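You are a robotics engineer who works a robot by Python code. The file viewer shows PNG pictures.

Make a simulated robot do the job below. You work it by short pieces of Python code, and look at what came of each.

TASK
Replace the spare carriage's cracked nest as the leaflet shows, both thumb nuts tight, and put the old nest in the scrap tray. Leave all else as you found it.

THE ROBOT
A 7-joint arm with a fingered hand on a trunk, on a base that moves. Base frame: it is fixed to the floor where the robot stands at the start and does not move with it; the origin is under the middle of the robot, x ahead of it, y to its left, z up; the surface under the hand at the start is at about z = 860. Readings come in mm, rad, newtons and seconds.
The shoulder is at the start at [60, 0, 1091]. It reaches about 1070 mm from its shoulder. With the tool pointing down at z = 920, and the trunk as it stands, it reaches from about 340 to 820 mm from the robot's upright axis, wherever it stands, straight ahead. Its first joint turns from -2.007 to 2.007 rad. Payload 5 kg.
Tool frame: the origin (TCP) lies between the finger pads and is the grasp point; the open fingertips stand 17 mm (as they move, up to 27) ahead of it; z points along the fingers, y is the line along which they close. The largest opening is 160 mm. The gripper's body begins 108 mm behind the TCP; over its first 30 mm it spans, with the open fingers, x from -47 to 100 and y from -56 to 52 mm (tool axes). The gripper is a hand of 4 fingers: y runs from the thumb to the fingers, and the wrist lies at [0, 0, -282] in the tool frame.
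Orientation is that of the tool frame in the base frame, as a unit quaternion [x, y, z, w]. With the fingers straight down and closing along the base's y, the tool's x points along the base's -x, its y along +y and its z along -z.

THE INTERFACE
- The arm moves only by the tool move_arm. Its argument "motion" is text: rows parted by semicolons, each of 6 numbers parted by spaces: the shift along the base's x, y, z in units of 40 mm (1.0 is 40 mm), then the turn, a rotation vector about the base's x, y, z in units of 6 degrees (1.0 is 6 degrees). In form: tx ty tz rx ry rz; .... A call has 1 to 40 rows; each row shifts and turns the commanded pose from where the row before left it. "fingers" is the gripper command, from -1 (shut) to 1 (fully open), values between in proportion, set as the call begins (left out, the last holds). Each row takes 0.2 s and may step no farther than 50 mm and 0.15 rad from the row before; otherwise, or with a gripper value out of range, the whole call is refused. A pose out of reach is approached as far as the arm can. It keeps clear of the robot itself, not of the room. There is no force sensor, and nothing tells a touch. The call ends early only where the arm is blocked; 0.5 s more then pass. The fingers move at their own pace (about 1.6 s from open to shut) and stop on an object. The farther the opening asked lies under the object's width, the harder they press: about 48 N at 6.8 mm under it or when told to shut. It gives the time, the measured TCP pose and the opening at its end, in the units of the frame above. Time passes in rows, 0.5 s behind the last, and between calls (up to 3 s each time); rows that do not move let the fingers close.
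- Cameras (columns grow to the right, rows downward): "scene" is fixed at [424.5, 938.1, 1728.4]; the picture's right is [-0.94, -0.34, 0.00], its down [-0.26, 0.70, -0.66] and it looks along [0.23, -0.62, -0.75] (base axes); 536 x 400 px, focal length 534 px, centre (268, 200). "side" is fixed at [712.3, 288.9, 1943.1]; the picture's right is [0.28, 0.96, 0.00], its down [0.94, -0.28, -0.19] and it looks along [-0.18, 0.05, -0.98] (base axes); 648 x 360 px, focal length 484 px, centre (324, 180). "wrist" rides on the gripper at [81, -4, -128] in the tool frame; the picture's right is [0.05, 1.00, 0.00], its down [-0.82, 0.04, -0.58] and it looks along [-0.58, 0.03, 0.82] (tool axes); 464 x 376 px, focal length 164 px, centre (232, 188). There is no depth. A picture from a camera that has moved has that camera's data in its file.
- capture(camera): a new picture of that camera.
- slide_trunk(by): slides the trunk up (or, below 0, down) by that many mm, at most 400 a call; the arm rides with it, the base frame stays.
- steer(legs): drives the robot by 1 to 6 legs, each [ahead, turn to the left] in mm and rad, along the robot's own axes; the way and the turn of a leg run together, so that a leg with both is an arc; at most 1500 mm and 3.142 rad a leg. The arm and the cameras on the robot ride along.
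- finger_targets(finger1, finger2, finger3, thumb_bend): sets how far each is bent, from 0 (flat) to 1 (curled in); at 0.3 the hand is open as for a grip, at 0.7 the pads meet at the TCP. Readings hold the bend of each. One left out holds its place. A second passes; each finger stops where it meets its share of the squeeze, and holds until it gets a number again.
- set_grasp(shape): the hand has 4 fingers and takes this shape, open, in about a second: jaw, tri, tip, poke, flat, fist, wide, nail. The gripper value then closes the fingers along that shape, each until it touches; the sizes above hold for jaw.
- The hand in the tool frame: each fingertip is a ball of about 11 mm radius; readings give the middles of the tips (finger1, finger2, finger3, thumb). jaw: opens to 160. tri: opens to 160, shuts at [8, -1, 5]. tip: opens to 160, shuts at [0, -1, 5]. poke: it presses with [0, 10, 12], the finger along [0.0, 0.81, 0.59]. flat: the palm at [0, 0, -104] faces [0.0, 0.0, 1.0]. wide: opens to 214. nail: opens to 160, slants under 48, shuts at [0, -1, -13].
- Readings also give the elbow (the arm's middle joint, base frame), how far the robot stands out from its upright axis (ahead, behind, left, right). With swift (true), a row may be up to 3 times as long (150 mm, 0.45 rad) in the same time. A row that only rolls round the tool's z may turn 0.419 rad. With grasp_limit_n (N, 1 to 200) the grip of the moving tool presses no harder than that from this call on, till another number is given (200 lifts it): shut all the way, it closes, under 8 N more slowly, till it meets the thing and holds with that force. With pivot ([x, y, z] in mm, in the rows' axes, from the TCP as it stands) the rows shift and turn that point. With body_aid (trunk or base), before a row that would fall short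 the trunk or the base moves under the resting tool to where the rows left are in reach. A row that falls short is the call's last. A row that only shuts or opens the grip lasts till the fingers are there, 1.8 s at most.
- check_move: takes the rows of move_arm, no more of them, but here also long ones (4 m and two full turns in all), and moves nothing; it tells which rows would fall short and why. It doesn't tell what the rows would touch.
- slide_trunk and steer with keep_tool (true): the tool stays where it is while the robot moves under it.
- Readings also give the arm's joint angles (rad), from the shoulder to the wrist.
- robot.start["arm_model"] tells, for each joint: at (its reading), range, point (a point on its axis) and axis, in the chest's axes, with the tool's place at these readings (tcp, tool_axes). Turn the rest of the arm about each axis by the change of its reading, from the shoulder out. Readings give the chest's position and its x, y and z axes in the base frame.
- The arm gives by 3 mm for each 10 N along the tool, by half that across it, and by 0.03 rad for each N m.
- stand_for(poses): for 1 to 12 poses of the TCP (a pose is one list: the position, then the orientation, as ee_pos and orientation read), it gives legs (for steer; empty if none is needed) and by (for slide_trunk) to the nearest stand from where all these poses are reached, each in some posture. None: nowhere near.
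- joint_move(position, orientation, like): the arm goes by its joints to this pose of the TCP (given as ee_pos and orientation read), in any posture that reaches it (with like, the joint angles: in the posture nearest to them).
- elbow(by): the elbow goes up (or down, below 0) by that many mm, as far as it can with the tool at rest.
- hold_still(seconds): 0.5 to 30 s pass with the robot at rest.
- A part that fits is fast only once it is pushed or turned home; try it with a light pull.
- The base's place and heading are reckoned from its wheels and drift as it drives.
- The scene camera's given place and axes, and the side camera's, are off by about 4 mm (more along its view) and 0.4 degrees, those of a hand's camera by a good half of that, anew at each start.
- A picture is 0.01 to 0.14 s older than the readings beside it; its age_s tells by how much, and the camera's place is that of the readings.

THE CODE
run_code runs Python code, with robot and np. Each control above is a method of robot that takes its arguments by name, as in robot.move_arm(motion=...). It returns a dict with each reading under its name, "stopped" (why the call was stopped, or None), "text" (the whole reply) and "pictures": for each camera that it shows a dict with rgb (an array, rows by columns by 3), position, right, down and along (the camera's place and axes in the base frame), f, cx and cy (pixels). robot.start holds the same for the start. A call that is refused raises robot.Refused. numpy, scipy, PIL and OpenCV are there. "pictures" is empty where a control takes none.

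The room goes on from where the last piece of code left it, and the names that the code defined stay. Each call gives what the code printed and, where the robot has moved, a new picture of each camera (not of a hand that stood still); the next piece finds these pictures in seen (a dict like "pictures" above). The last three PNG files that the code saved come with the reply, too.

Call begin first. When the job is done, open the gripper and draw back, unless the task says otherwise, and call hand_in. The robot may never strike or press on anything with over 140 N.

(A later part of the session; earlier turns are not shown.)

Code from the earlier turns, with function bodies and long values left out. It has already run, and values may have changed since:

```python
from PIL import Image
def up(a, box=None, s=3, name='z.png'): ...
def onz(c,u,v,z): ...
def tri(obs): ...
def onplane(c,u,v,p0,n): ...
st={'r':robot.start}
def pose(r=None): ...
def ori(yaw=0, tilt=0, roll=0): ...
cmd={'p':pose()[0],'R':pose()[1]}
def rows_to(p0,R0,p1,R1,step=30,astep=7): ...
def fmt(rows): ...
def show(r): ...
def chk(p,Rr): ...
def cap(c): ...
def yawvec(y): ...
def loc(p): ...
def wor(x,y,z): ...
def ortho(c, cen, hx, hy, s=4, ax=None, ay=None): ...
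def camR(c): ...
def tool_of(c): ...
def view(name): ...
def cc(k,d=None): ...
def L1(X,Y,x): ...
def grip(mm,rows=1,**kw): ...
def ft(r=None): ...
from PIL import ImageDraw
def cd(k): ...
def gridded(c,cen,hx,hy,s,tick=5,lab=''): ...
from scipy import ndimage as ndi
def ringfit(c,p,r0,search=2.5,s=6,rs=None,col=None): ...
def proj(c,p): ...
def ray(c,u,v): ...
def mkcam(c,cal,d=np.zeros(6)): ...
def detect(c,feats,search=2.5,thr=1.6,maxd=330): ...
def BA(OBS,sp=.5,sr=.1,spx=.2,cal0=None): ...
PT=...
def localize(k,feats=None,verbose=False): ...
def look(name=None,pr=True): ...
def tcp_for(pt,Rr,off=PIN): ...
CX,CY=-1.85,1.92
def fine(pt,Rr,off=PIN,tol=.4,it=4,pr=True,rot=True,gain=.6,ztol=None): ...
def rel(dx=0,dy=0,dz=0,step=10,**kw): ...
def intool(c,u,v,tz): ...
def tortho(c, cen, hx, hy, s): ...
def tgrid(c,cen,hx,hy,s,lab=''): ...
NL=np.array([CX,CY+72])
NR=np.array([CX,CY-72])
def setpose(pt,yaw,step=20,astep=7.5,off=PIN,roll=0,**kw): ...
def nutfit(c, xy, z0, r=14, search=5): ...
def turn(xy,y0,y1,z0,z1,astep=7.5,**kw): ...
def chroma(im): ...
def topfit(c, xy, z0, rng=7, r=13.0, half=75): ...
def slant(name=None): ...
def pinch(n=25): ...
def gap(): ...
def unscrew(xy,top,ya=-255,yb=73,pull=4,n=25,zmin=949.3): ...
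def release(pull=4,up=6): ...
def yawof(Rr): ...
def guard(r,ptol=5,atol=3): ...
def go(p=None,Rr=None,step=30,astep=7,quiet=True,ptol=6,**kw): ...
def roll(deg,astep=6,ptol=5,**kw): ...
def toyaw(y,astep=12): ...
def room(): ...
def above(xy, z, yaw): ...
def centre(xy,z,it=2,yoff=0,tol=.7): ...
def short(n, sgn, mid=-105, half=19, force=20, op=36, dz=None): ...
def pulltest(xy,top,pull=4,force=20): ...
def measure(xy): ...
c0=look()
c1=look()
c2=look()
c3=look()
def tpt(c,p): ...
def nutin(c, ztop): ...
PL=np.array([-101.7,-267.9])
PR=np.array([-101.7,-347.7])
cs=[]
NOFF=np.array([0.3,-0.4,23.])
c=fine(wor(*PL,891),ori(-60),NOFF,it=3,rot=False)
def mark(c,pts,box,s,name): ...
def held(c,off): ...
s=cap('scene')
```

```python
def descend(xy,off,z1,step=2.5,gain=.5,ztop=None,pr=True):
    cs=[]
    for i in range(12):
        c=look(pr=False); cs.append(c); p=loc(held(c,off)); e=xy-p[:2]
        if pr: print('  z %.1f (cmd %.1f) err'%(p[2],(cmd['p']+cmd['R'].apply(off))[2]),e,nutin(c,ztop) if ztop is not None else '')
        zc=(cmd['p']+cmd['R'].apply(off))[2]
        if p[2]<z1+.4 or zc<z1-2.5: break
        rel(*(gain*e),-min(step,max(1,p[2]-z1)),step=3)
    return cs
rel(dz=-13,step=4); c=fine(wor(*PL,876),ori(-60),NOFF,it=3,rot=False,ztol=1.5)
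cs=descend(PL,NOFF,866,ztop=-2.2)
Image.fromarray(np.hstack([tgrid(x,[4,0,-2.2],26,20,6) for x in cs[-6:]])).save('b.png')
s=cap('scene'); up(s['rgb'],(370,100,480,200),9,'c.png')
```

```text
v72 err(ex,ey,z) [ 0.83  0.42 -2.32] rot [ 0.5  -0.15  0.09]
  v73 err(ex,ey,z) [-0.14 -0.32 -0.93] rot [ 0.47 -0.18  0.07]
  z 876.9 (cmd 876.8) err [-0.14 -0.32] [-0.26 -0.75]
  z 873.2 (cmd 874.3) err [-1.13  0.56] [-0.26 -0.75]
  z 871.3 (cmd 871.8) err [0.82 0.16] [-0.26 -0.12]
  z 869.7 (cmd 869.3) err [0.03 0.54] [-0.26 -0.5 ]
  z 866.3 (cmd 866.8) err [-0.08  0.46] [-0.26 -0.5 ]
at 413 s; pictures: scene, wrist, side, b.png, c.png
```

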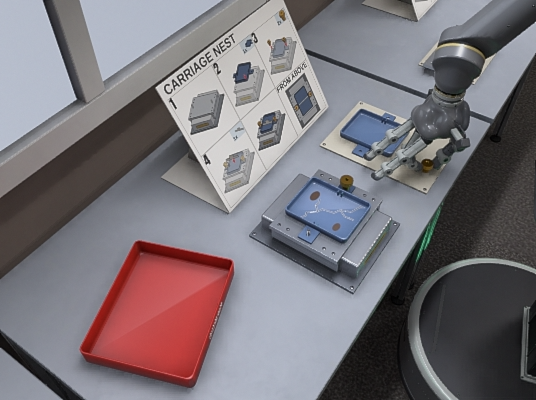

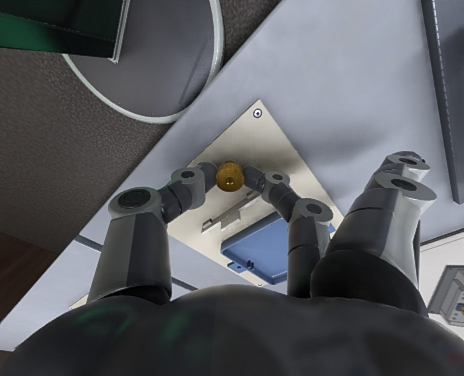

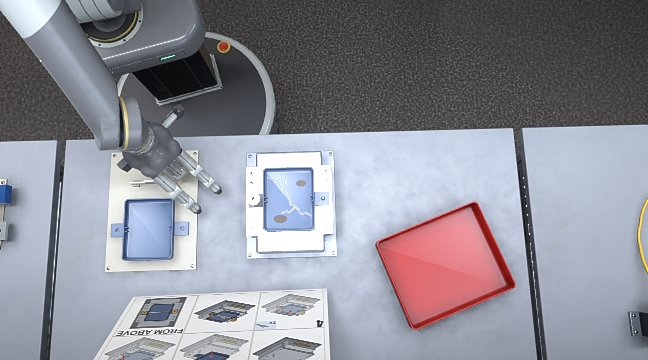

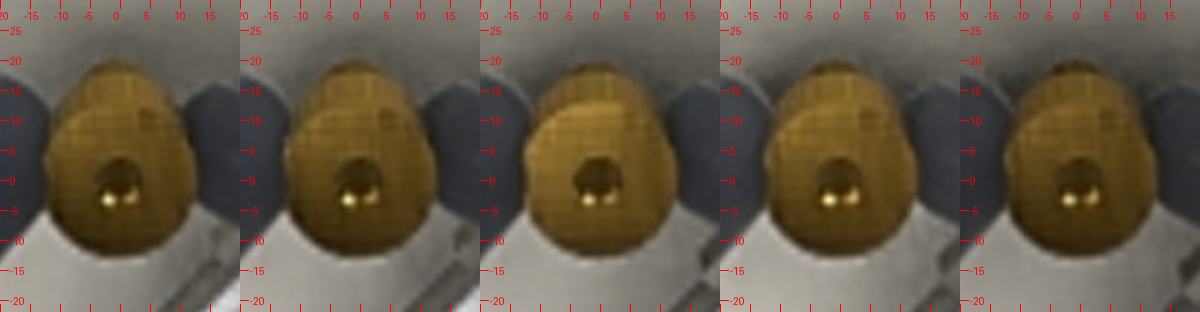

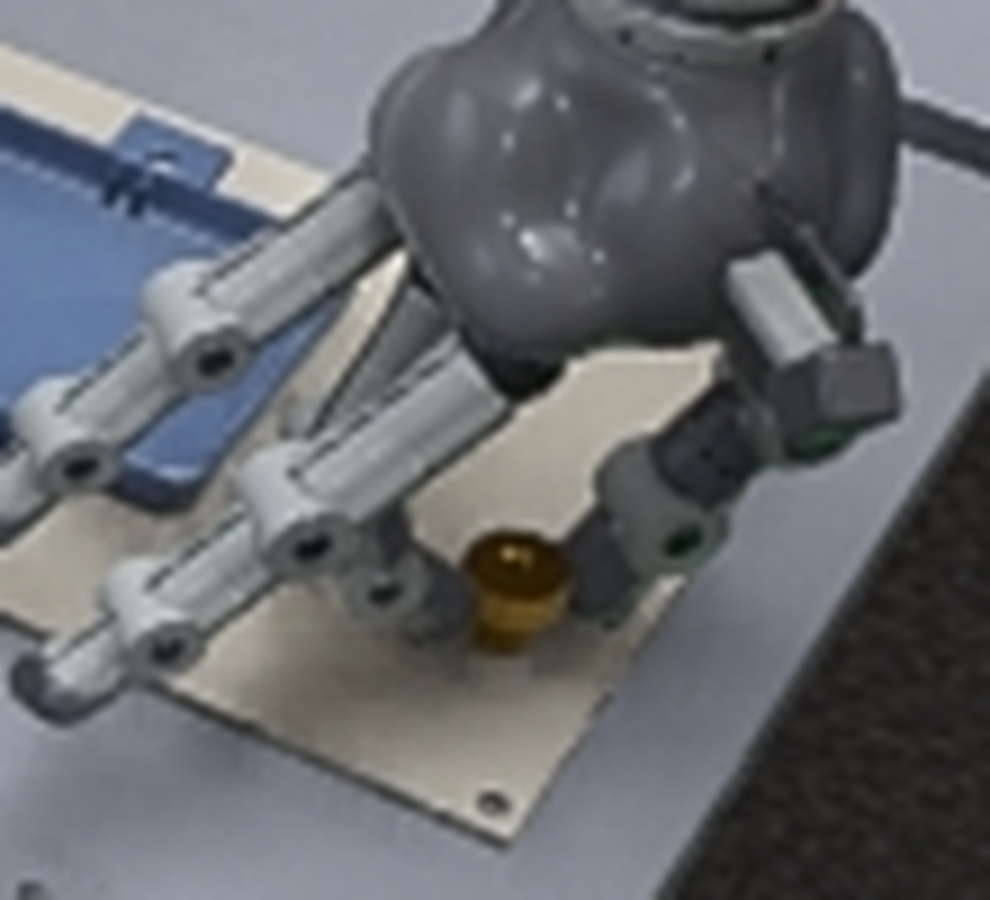

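```python
rel(dz=-.8); grip(36); ft(); rel(dz=40,step=8); c=look(); print(nutfit(c,PL,891)); up(c['rgb'],(150,90,320,230),6,'b.png')
rel(dz=1000-cmd['p'][2],step=20); toyaw(-105); go(wor(*NR,1000),None,step=25); grip(34)
above(NR,972,-105); print(centre(NR,972,yoff=1)); rel(dz=951.8-cmd['p'][2],step=7); c=look(); print(nutfit(c,NR,951))
lg=short(2,+1,mid=-103.5,half=15,op=33,force=45); print(lg)
c=look(); up(c['rgb'],(150,110,320,230),6,'a.png')
```

```text
open 34.7 bend [0.01, 0.61, 0.02, 0.61] tips [[29.8, 124.8, -15.2], [-0.1, 28.8, 7.3], [-30.2, 125.0, -15.3], [0.2, -28.9, 4.5]]
v79 n 1 tcp loc [-100.47 -267.33  928.54] -cmd [ 0.1  -0.43 -0.47] rot [-0.53 -0.   -0.11] d [ 0.53 -0.58  0.12]
(np.float64(889.3137370039516), array(0.26), np.float64(2.8565399435139116))
[ 0.7  -0.79 -0.37]
v82 n 0 tcp loc [ -0.6  -70.66 950.82] -cmd [ 0.46 -0.14 -0.98] rot [-0.24  0.61  0.  ] d [0. 0. 0.]
(np.float64(949.3752465997421), array(1.01), np.float64(1.4780014895679165))
[[20.7  20.2   0.15  0.31 -1.3 ]
 [20.8  20.8  -1.99  0.57 -0.8 ]]
v83 n 2 tcp loc [ -0.91 -71.45 951.25] -cmd [-0.05 -0.82 -0.55] rot [-0.15  0.23  0.06] d [ 0.42 -1.09  0.07]
at 435 s; pictures: scene, wrist, side, b.png, a.png
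```

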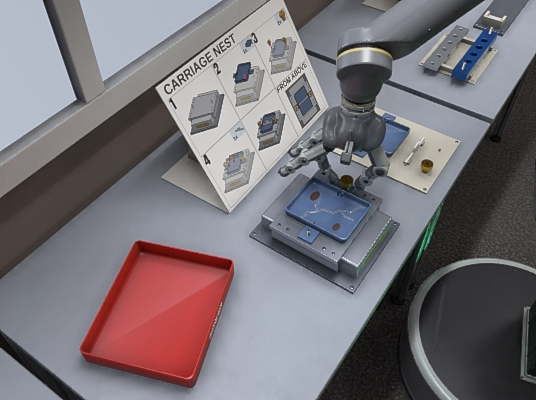

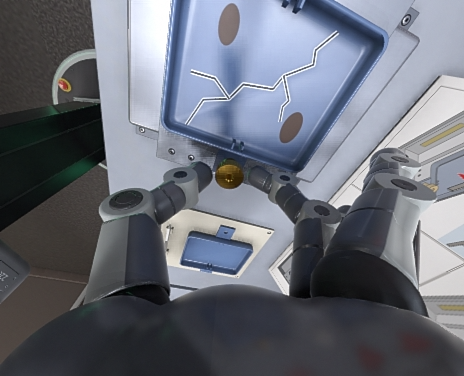

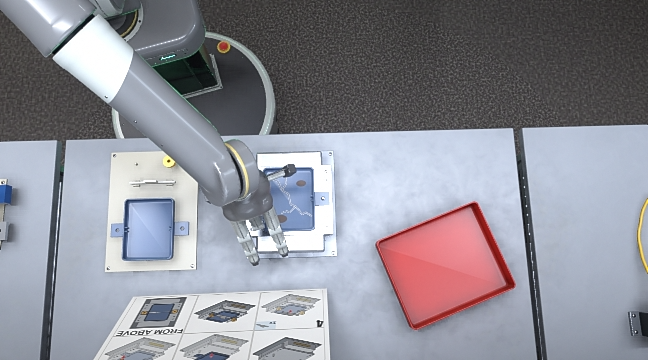

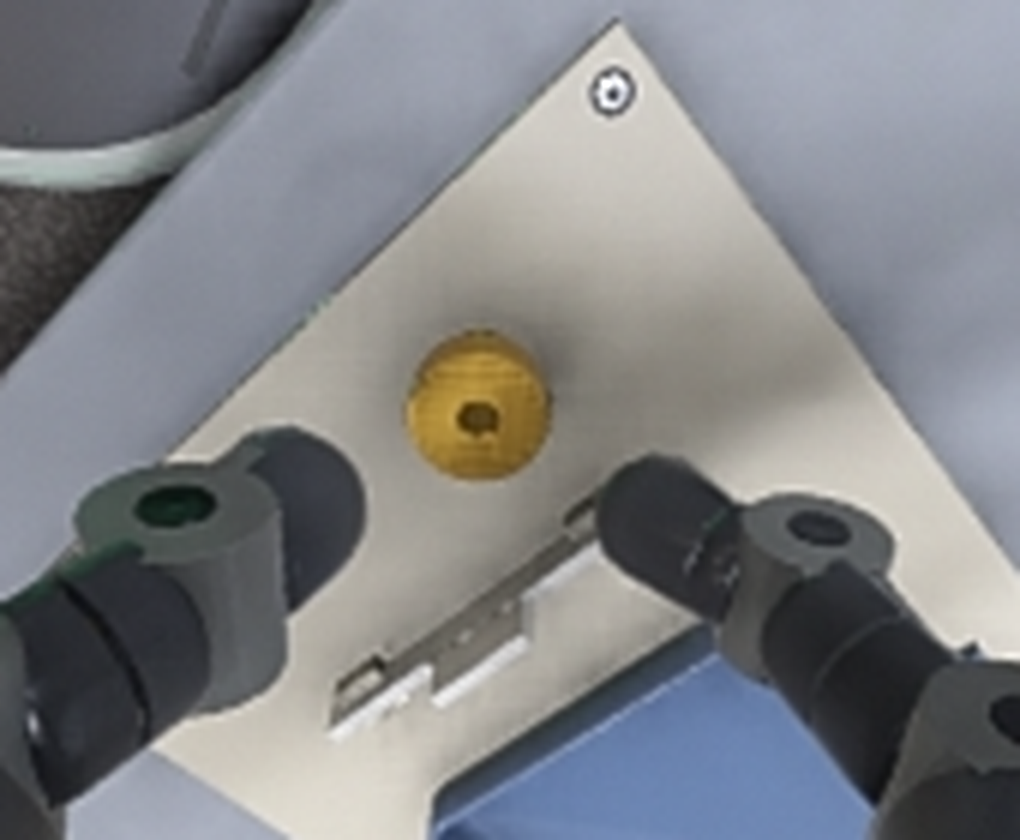

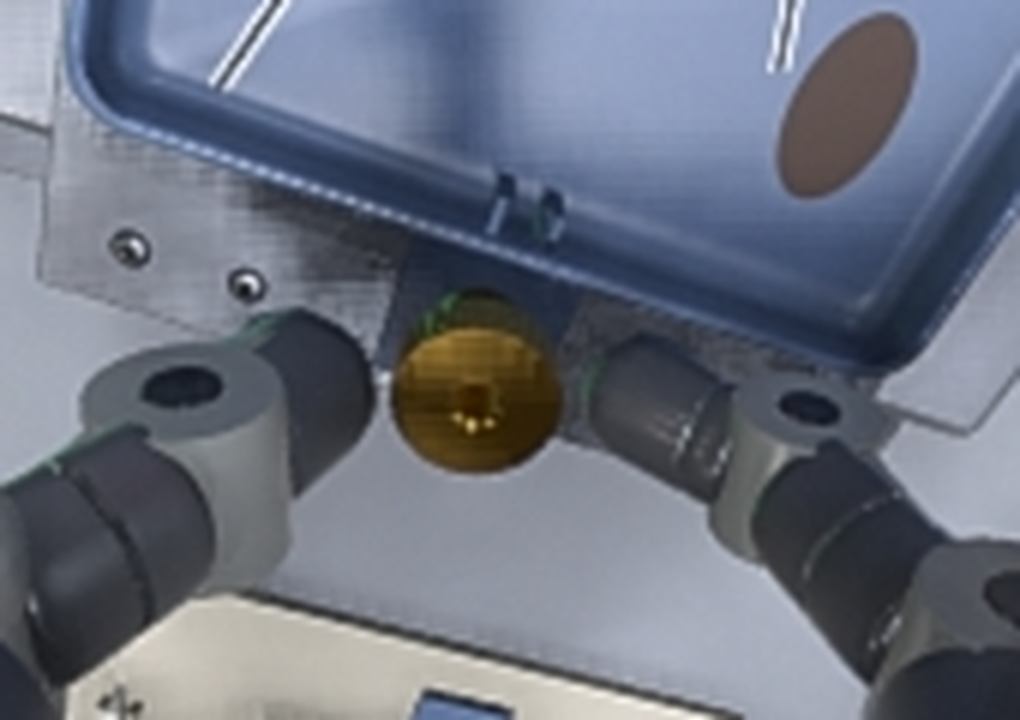

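```python
rel(dz=1)
lg=short(14,+1,mid=-103.5,half=16.5,op=33); print(np.abs(lg).max(0))
c=measure(NR)
```

```text
[22.9  22.6   1.34  1.67  2.02]
v84 n 5 tcp loc [   8.28   -0.41 1011.66] -cmd [-1.76  0.05 -0.34] rot [-0.15 -0.22 -0.12] d [-0.24 -0.33 -0.18]
tops L,R [961.8  -0.6   0. ] [952.    -0.     0.16]
at 520 s; pictures: scene, wrist, side, a.png
```

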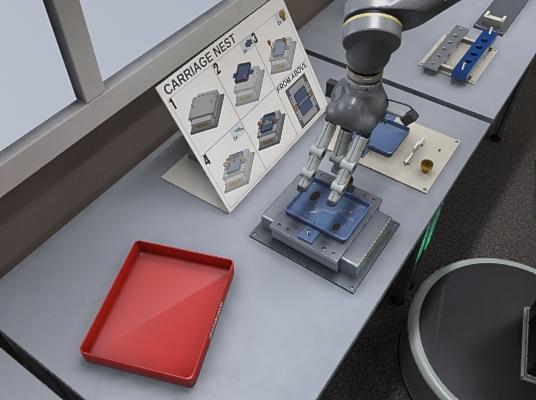

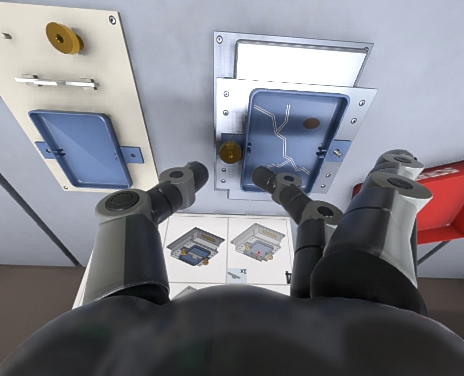

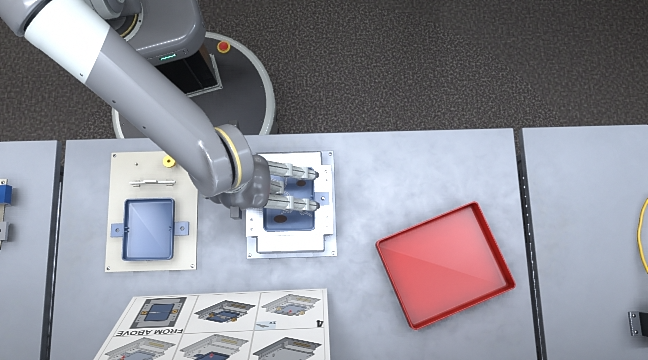

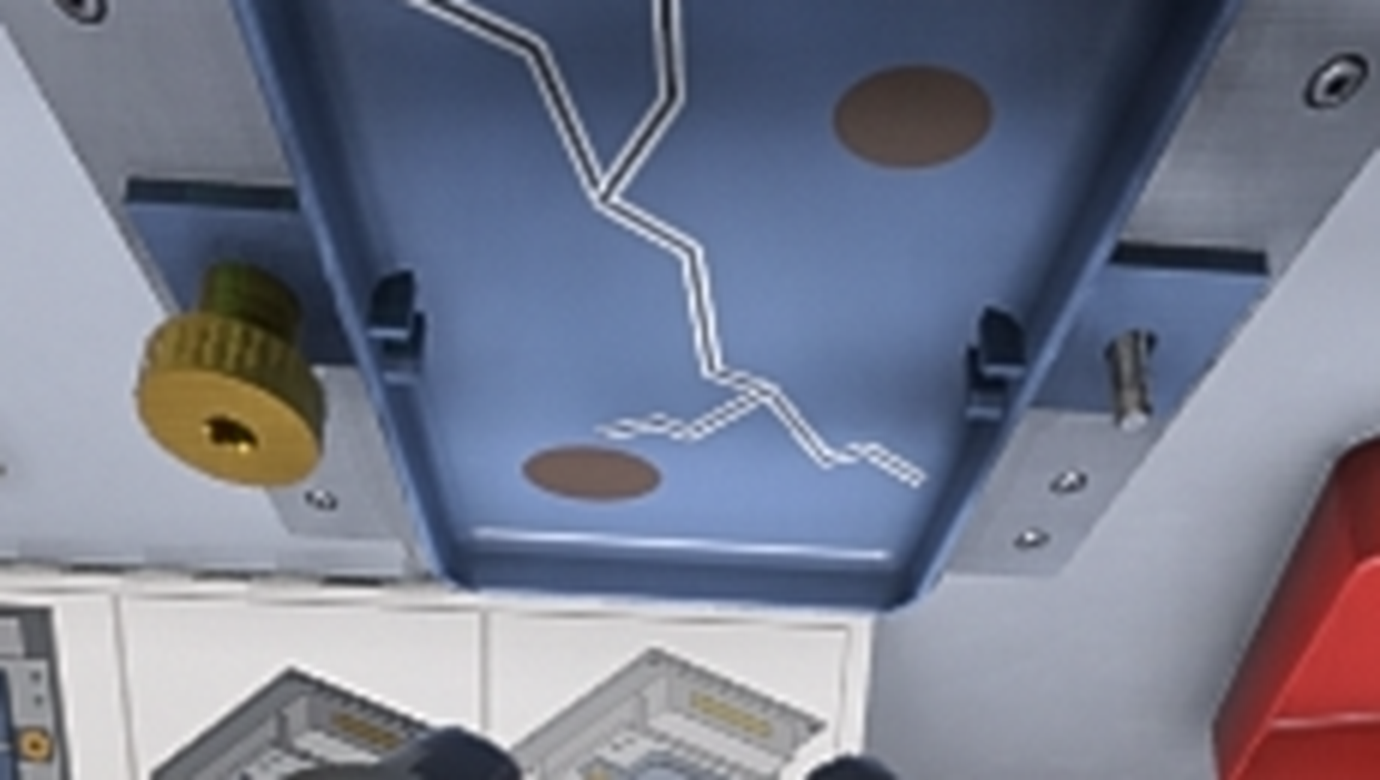

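```python
o,d=ray(c,120+1134/6,40+420/6); a=wor(*NL,0); t=((a-o)[:2]@d[:2])/(d[:2]@d[:2]); print('stud top',loc(o+d*t))
grip(34); above(NR,972,-105); print(centre(NR,972,yoff=1)); rel(dz=954.2-cmd['p'][2],step=7); c=look()
lg=short(16,+1,mid=-103.5,half=16.5,op=33); print(np.abs(lg).max(0))
```

```text
stud top [ -1.86  73.94 940.24]
[ 0.77 -0.65  0.04]
v87 n 0 tcp loc [ -2.49 -69.33 953.17] -cmd [-1.92  1.36 -1.03] rot [-0.16  0.47  0.3 ] d [0. 0. 0.]
[22.7  22.2   1.47  1.97  1.92]
at 618 s; pictures: scene, wrist, side
```

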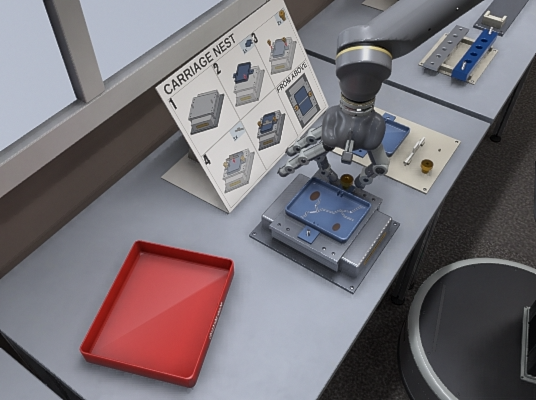

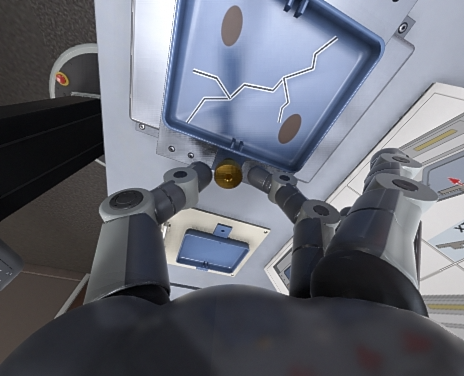

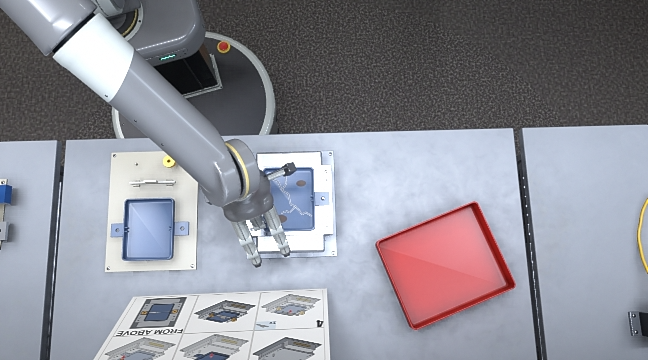

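```python
lg=short(16,+1,mid=-103.5,half=16.5,op=33); print(np.abs(lg).max(0))
toyaw(-105); rel(dz=953.3-cmd['p'][2],step=3); c=look()
o=pinch(20); c0=look(); rel(dz=4,step=2); c1=look(); print(nutfit(c0,NR,955),nutfit(c1,NR,957))
Image.fromarray(np.hstack([x['rgb'][120:230,170:290] for x in (c0,c1)])).resize((1200,550),Image.LANCZOS).save('a.png')
```

```text
[23.1  22.9   2.38  1.34  2.8 ]
v88 n 0 tcp loc [ -2.27 -70.28 953.98] -cmd [-1.96  0.39  0.68] rot [-0.06  0.3   0.3 ] d [0. 0. 0.]
v89 n 1 tcp loc [ -0.49 -69.27 953.63] -cmd [0.02 0.89 0.33] rot [-0.03  0.29  0.29] d [ 2.39  0.04 -0.51]
v90 n 2 tcp loc [ -0.52 -69.57 957.62] -cmd [-0.08  0.61  0.32] rot [0.01 0.19 0.2 ] d [ 0.87 -0.98 -0.02]
(np.float64(954.6883279559662), array(1.31), np.float64(1.1465465394683252)) (np.float64(959.0576570324869), array(1.07), np.float64(1.1531177852691854))
at 715 s; pictures: scene, wrist, side, a.png
```

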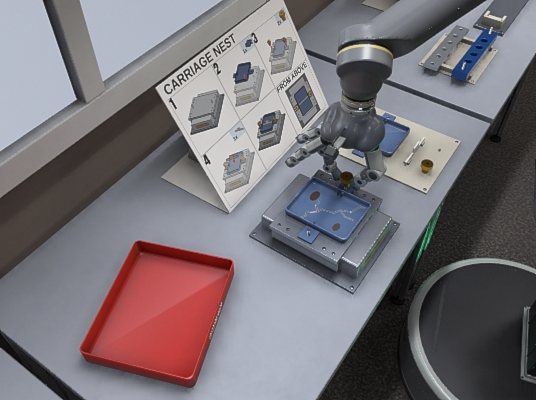

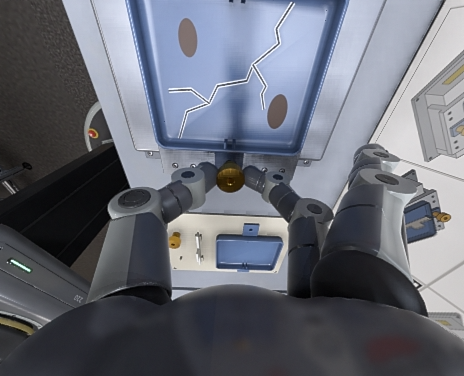

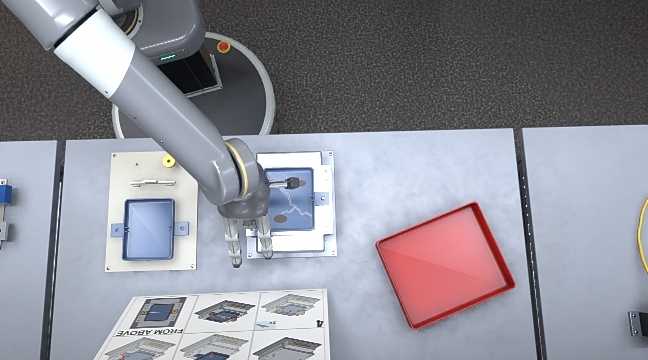

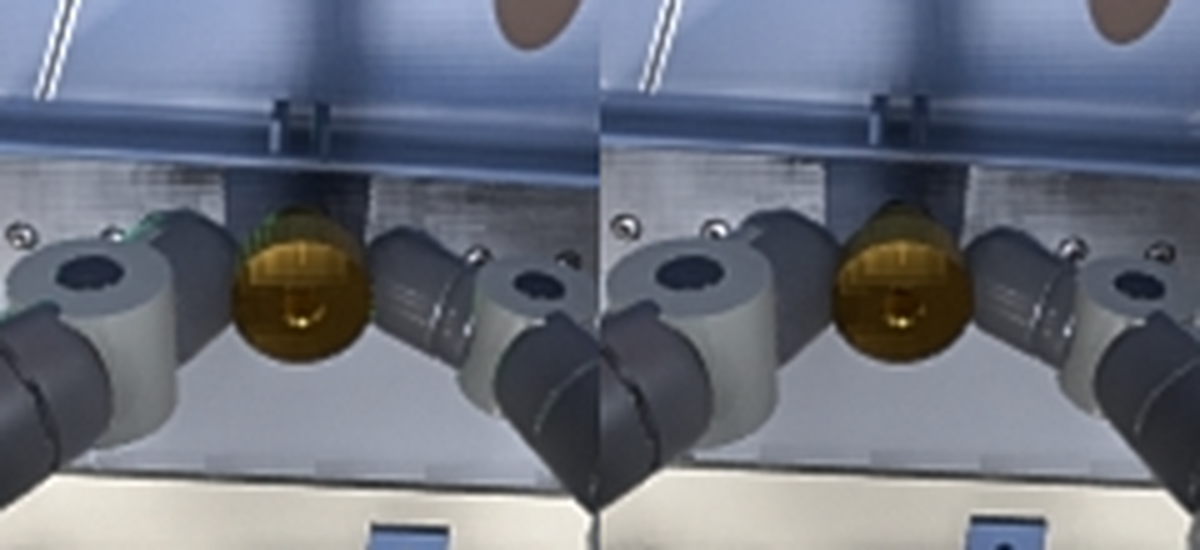

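```python
ft()
rel(dz=8,step=2); c2=look(); rel(dz=14,step=3); c3=look(); r=robot.finger_targets(finger1=0,finger3=0); st['r']=r; ft()
rel(dz=20,step=5); c4=look()
print('top, bottom at grip',tpt(c0,wor(*NR,955)),tpt(c0,wor(*NR,929.8)))
Image.fromarray(np.hstack([tgrid(x,[4,0,-1.5],26,22,8) for x in (c0,c2,c3,c4)])).save('b.png')
```

```text
open 123.1 bend [0.12, 0.65, 0.0, 0.65] tips [[30.3, 112.5, -4.1], [0.0, 20.0, 6.0], [-30.0, 126.1, -16.2], [-0.1, -21.8, 4.8]]
v91 n 3 tcp loc [ -0.71 -69.38 964.79] -cmd [-0.22  0.84 -0.51] rot [-0.01  0.15  0.28] d [-0.97 -1.48  0.05]
v92 n 4 tcp loc [ -0.26 -70.09 977.81] -cmd [ 0.03  0.04 -1.49] rot [0.03 0.2  0.24] d [ 1.25 -0.57 -0.11]
open 134.0 bend [0.03, 0.65, 0.01, 0.65] tips [[29.6, 123.4, -12.5], [0.0, 20.0, 6.0], [-30.0, 125.4, -15.7], [-0.1, -21.8, 4.8]]
v93 n 4 tcp loc [  0.32 -70.04 998.11] -cmd [ 0.61 -0.05 -1.19] rot [-0.05  0.19  0.26] d [ 0.28 -0.81  1.1 ]
top, bottom at grip [-0.8  -1.37 -1.36] [-0.76 -1.25 23.84]
at 720 s; pictures: scene, wrist, side, b.png
```

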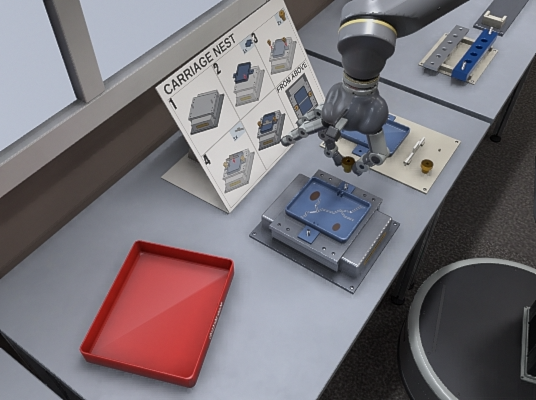

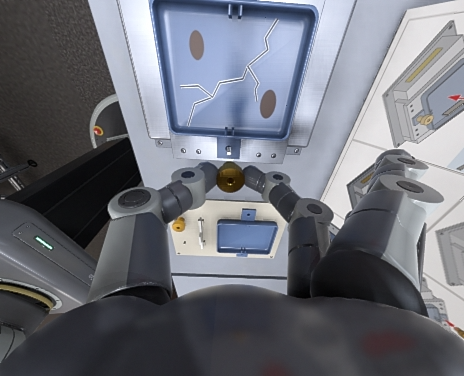

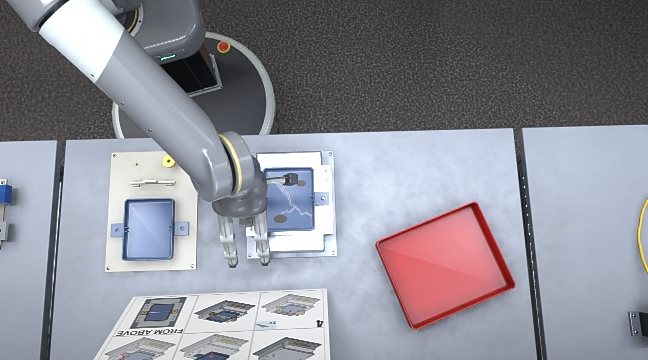

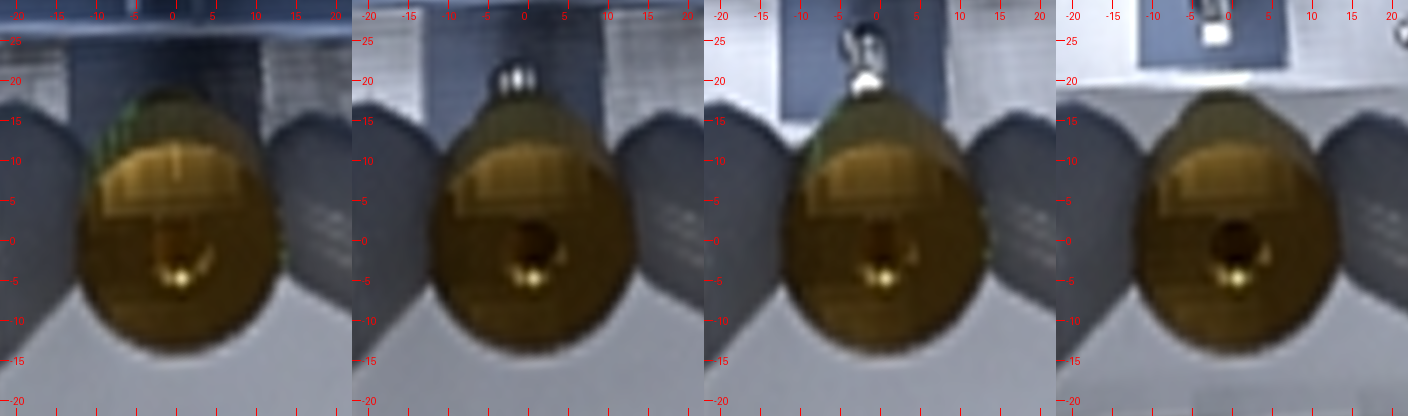

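```python
NOFF=np.array([-.8,-.75,23.8]); toyaw(-150,astep=5); RN=ori(-150,0,-3)
chk(tcp_for(wor(*PR,866),RN,NOFF),RN)
go(None,RN,astep=1.5)
go(tcp_for(wor(*((NR+PR)/2),975),RN,NOFF),None,step=10); c=look(); print(nutin(c,-1.4))
go(tcp_for(wor(*PR,960),RN,NOFF),None,step=10); c=look(); print(nutin(c,-1.4))
go(tcp_for(wor(*PR,895),RN,NOFF),None,step=10); c=fine(wor(*PR,893),RN,NOFF,it=2,rot=False,ztol=2); print(st['r']['joint angles'])
mark(c,[(wor(*PR,872),'red'),(wor(*PR,865.7),'blue'),(held(c,NOFF),'lime'),(PT['bNR'],'red')],(170,110,290,210),9,'a.png')
up(c['rgb'],(100,60,380,280),4,'b.png')
```

```text
every row is in reach
fingertips at the last pose, as now bent (base frame): [[447.0, -141.0, 909.0], [370.0, -67.0, 884.0], [396.0, -173.0, 912.0], [349.0, -31.0, 884.0]]
v94 n 3 tcp loc [ -52.78 -208.22  998.5 ] -cmd [-1.24  0.08 -0.3 ] rot [0.24 0.19 0.11] d [-0.98 -1.17  0.85]
[-1.51  0.5 ]
v95 n 1 tcp loc [-101.75 -345.95  983.44] -cmd [-0.04  0.88 -0.37] rot [0.22 0.29 0.28] d [ 0.75  0.08 -0.1 ]
[-1.14  0.56]
  v96 err(ex,ey,z) [ 0.13 -0.65 -2.77] rot [-0.14 -0.33 -0.19]
  v97 err(ex,ey,z) [0.15 0.5  0.62] rot [-0.21 -0.32 -0.23]
  v98 err(ex,ey,z) [0.26 0.48 0.52] rot [-0.2  -0.31 -0.23]
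[0.12, -0.056, -0.012, 2.517, -0.262, 0.763, 0.763]
at 732 s; pictures: scene, wrist, side, a.png, b.png
```

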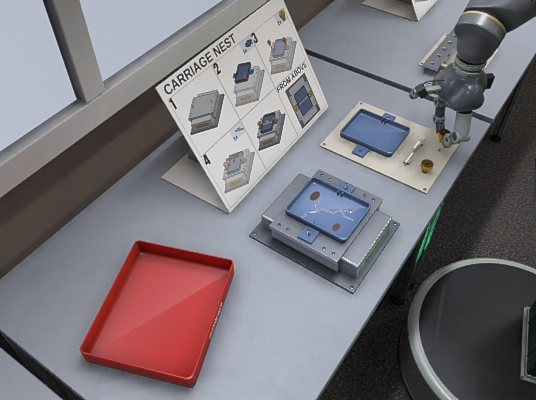

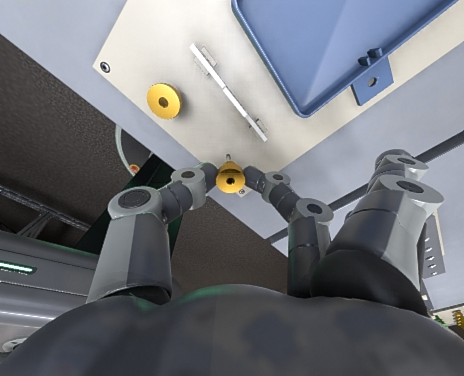

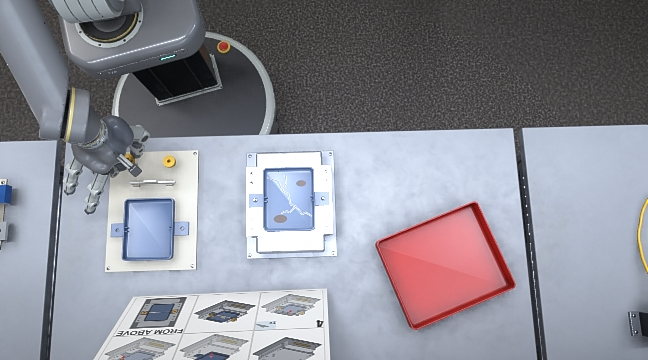

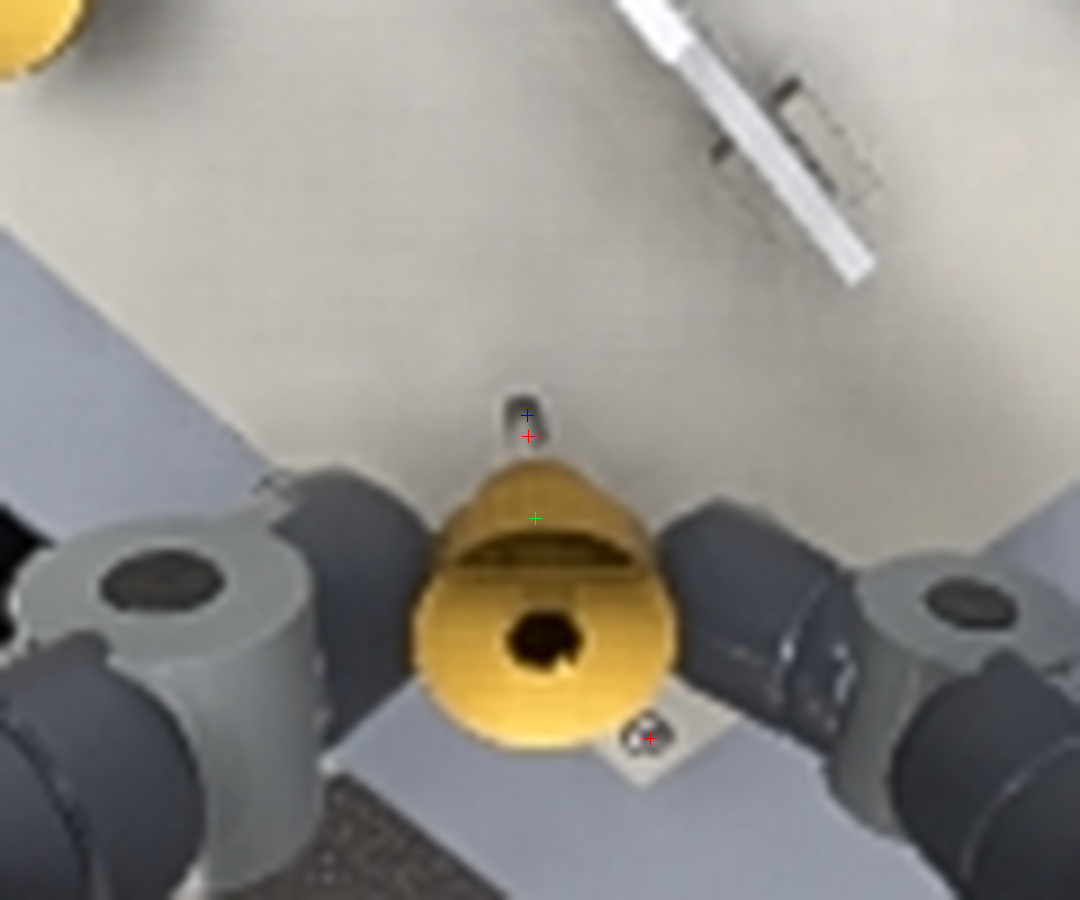

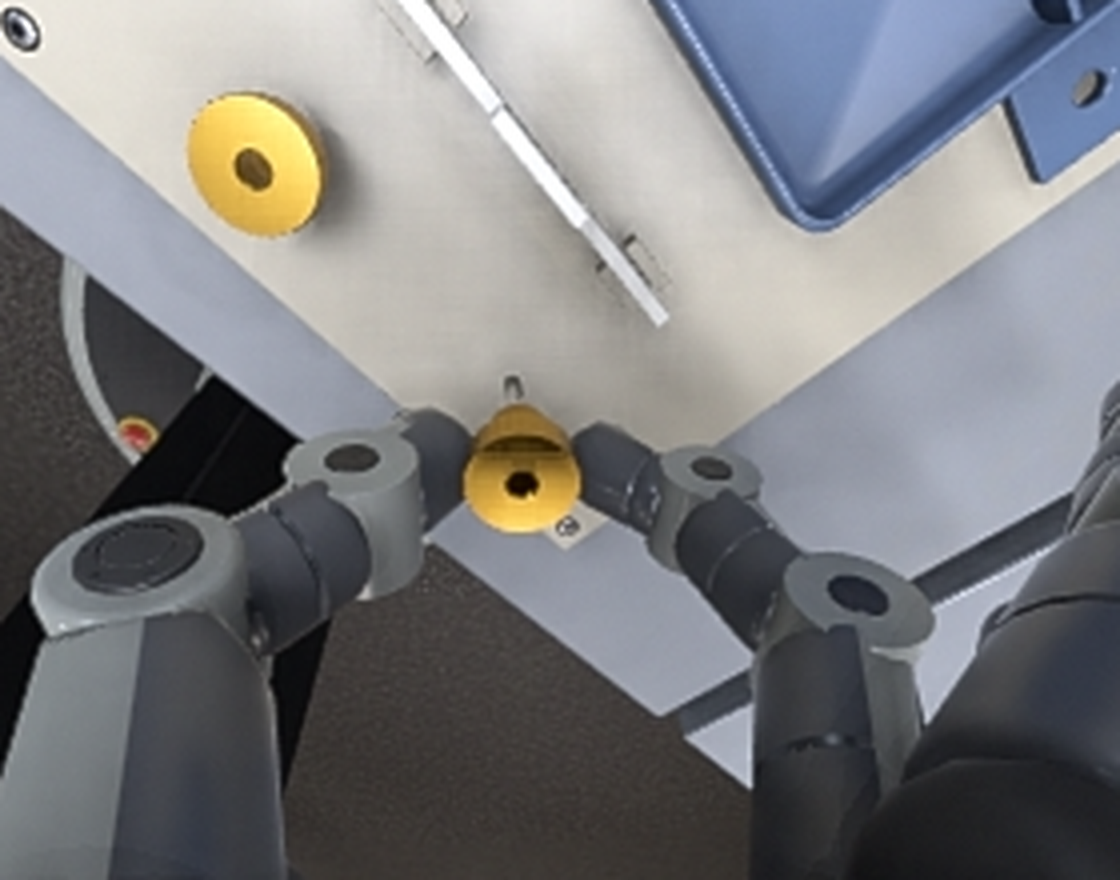

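```python
NOFF=np.array([-.8,-.15,23.8])
rel(dz=-15,step=4); c=fine(wor(*PR,876.5),RN,NOFF,it=3,rot=False,ztol=1.5)
cs=descend(PR,NOFF,866,ztop=-1.4)
Image.fromarray(np.hstack([tgrid(x,[4,0,-1.4],26,20,6) for x in cs[-6:]])).save('b.png')
s=cap('scene'); up(s['rgb'],(380,90,490,190),9,'c.png')
```

```text
v99 err(ex,ey,z) [-0.68  1.02 -2.24] rot [-0.05 -0.36 -0.23]
  v100 err(ex,ey,z) [-0.5   0.53 -0.39] rot [-0.07 -0.27 -0.29]
  v101 err(ex,ey,z) [ 0.05 -0.2   0.29] rot [-0.23 -0.27 -0.25]
  z 876.2 (cmd 877.2) err [ 0.05 -0.21] [-1.14  0.56]
  z 873.5 (cmd 874.7) err [-0.36  0.39] [-1.14  0.56]
  z 871.6 (cmd 872.2) err [ 0.23 -0.44] [-1.14  0.56]
  z 869.5 (cmd 869.7) err [-0.22  0.04] [5.24 0.  ]
  z 866.9 (cmd 867.2) err [-0.55 -0.26] [5.24 0.  ]
  z 865.8 (cmd 866.2) err [-0.21 -0.06] [5.24 0.  ]
at 737 s; pictures: scene, wrist, side, b.png, c.png
```

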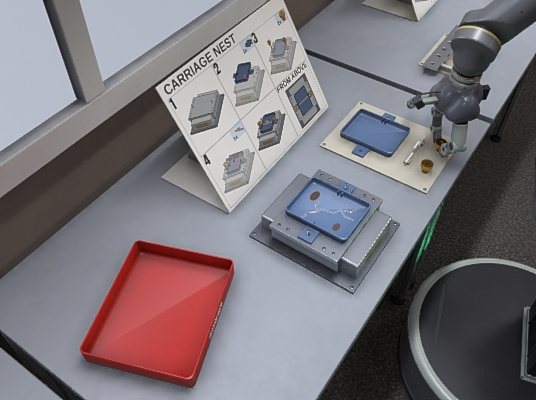

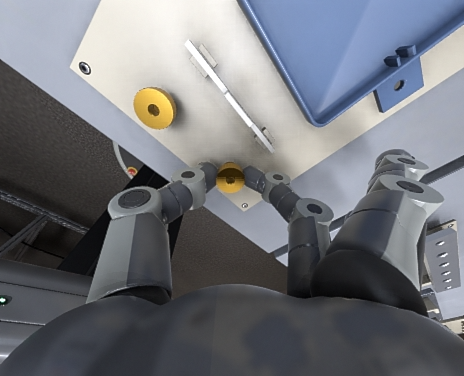

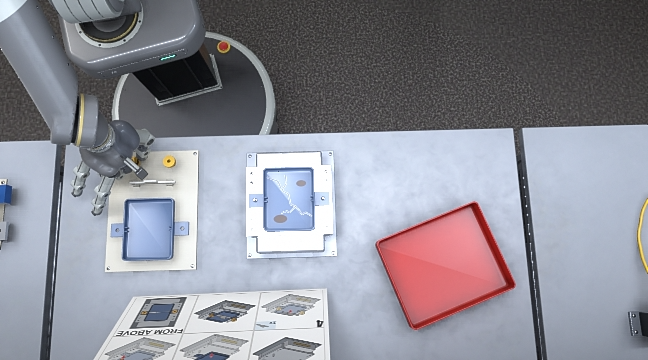

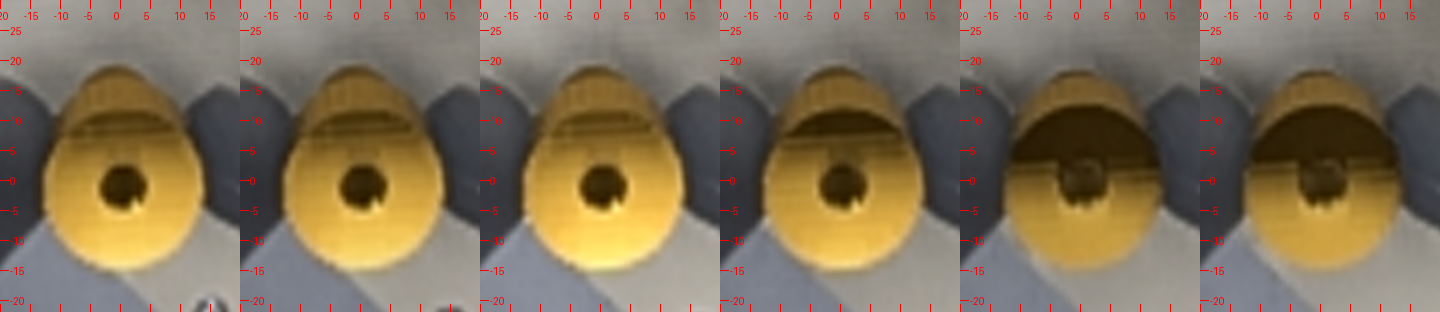

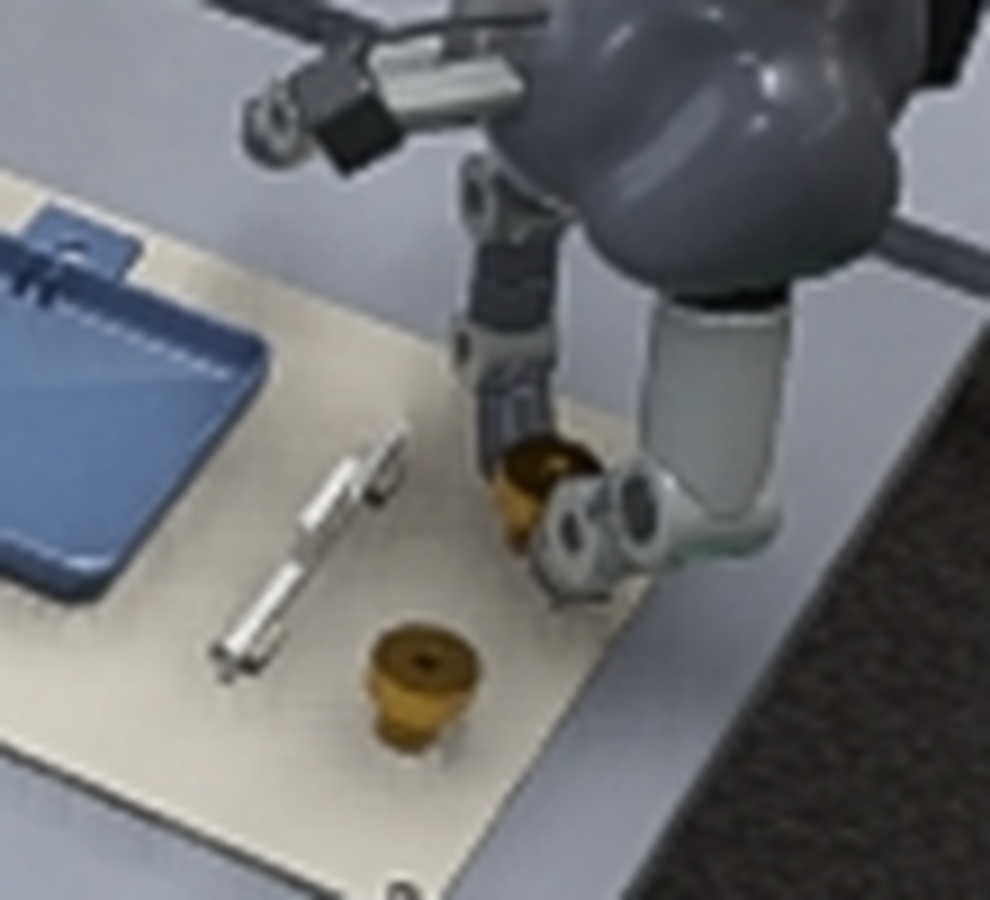

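```python
grip(36); rel(dz=40,step=8); c=look(); print(nutfit(c,PR,891)); up(c['rgb'],(100,20,340,230),5,'b.png')
go(wor(-80,-330,1010),ori(-150),step=20); toyaw(-105); go(wor(CX,CY,1030),None,step=25)
r=robot.set_grasp(shape='jaw'); st['r']=r; ft()
D=cap('side'); S=cap('scene')
print('edge',[loc(onz(D,u,v,860)) for u,v in [(300,132.5),(400,130.5),(510,127.5)]])
TR=[tri([(D,*a),(S,*b)]) for a,b in [((376,243),(234,261)),((476,202),(193,381)),((515,287),(79,351)),((412,329),(136,240))]]
for t in TR: print(t,loc(t[0]))
tc=np.mean([t[0] for t in TR],0)
chk([tc[0],tc[1],900],ori(-85))
print(robot.stand_for(poses=[[tc[0],tc[1],885,*ori(-85).as_quat()],[tc[0],tc[1],980,*ori(-85).as_quat()]])['text'])
```

```text
v108 n 2 tcp loc [-101.94 -347.25  930.11] -cmd [ 0.22 -1.16  0.17] rot [0.19 0.3  0.32] d [ 0.55 -0.15 -1.17]
(np.float64(888.7991921962341), array(-0.43), np.float64(3.2923283357285853))
open 159.6 bend [0.3, 0.3, 0.29, 0.32] tips [[30.5, 90.6, 5.6], [0.1, 90.1, 7.1], [-30.4, 90.6, 5.6], [0.4, -90.2, 4.2]]
edge [array([-167.07,   24.13,  860.  ]), array([-165.83,  256.41,  860.  ]), array([-166.39,  512.53,  860.  ])]
(array([685.29, 412.48, 898.07]), [1.1, 1.1]) [ 93.28 183.89 898.07]
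(array([660.87, 649.14, 893.28]), [2.8, 2.8]) [  8.43 406.16 893.28]
(array([857.94, 667.13, 895.63]), [0.2, 0.2]) [194.13 474.55 895.63]
(array([878.71, 431.86, 900.31]), [2.7, 2.7]) [275.09 252.66 900.31]
would fall short: row 6, 7, 8, 9 (row 6: the arm is stretched; short by 4.0 mm and 0.0 rad; no clear posture reaches the last pose from here; it does with the base 300.0 mm ahead and 0.0 to the left; with body_aid the robot looks for a place from which the rows are in reach)
fingertips at the last pose, as now bent (base frame): [[858.0, 578.0, 893.0], [860.0, 548.0, 892.0], [863.0, 518.0, 893.0], [680.0, 533.0, 895.0]]
legs: [[0.0, 0.785], [318.2, 0.0], [0.0, -0.785]]
by: 0.0
at 746 s; pictures: scene, wrist, side, b.png
```

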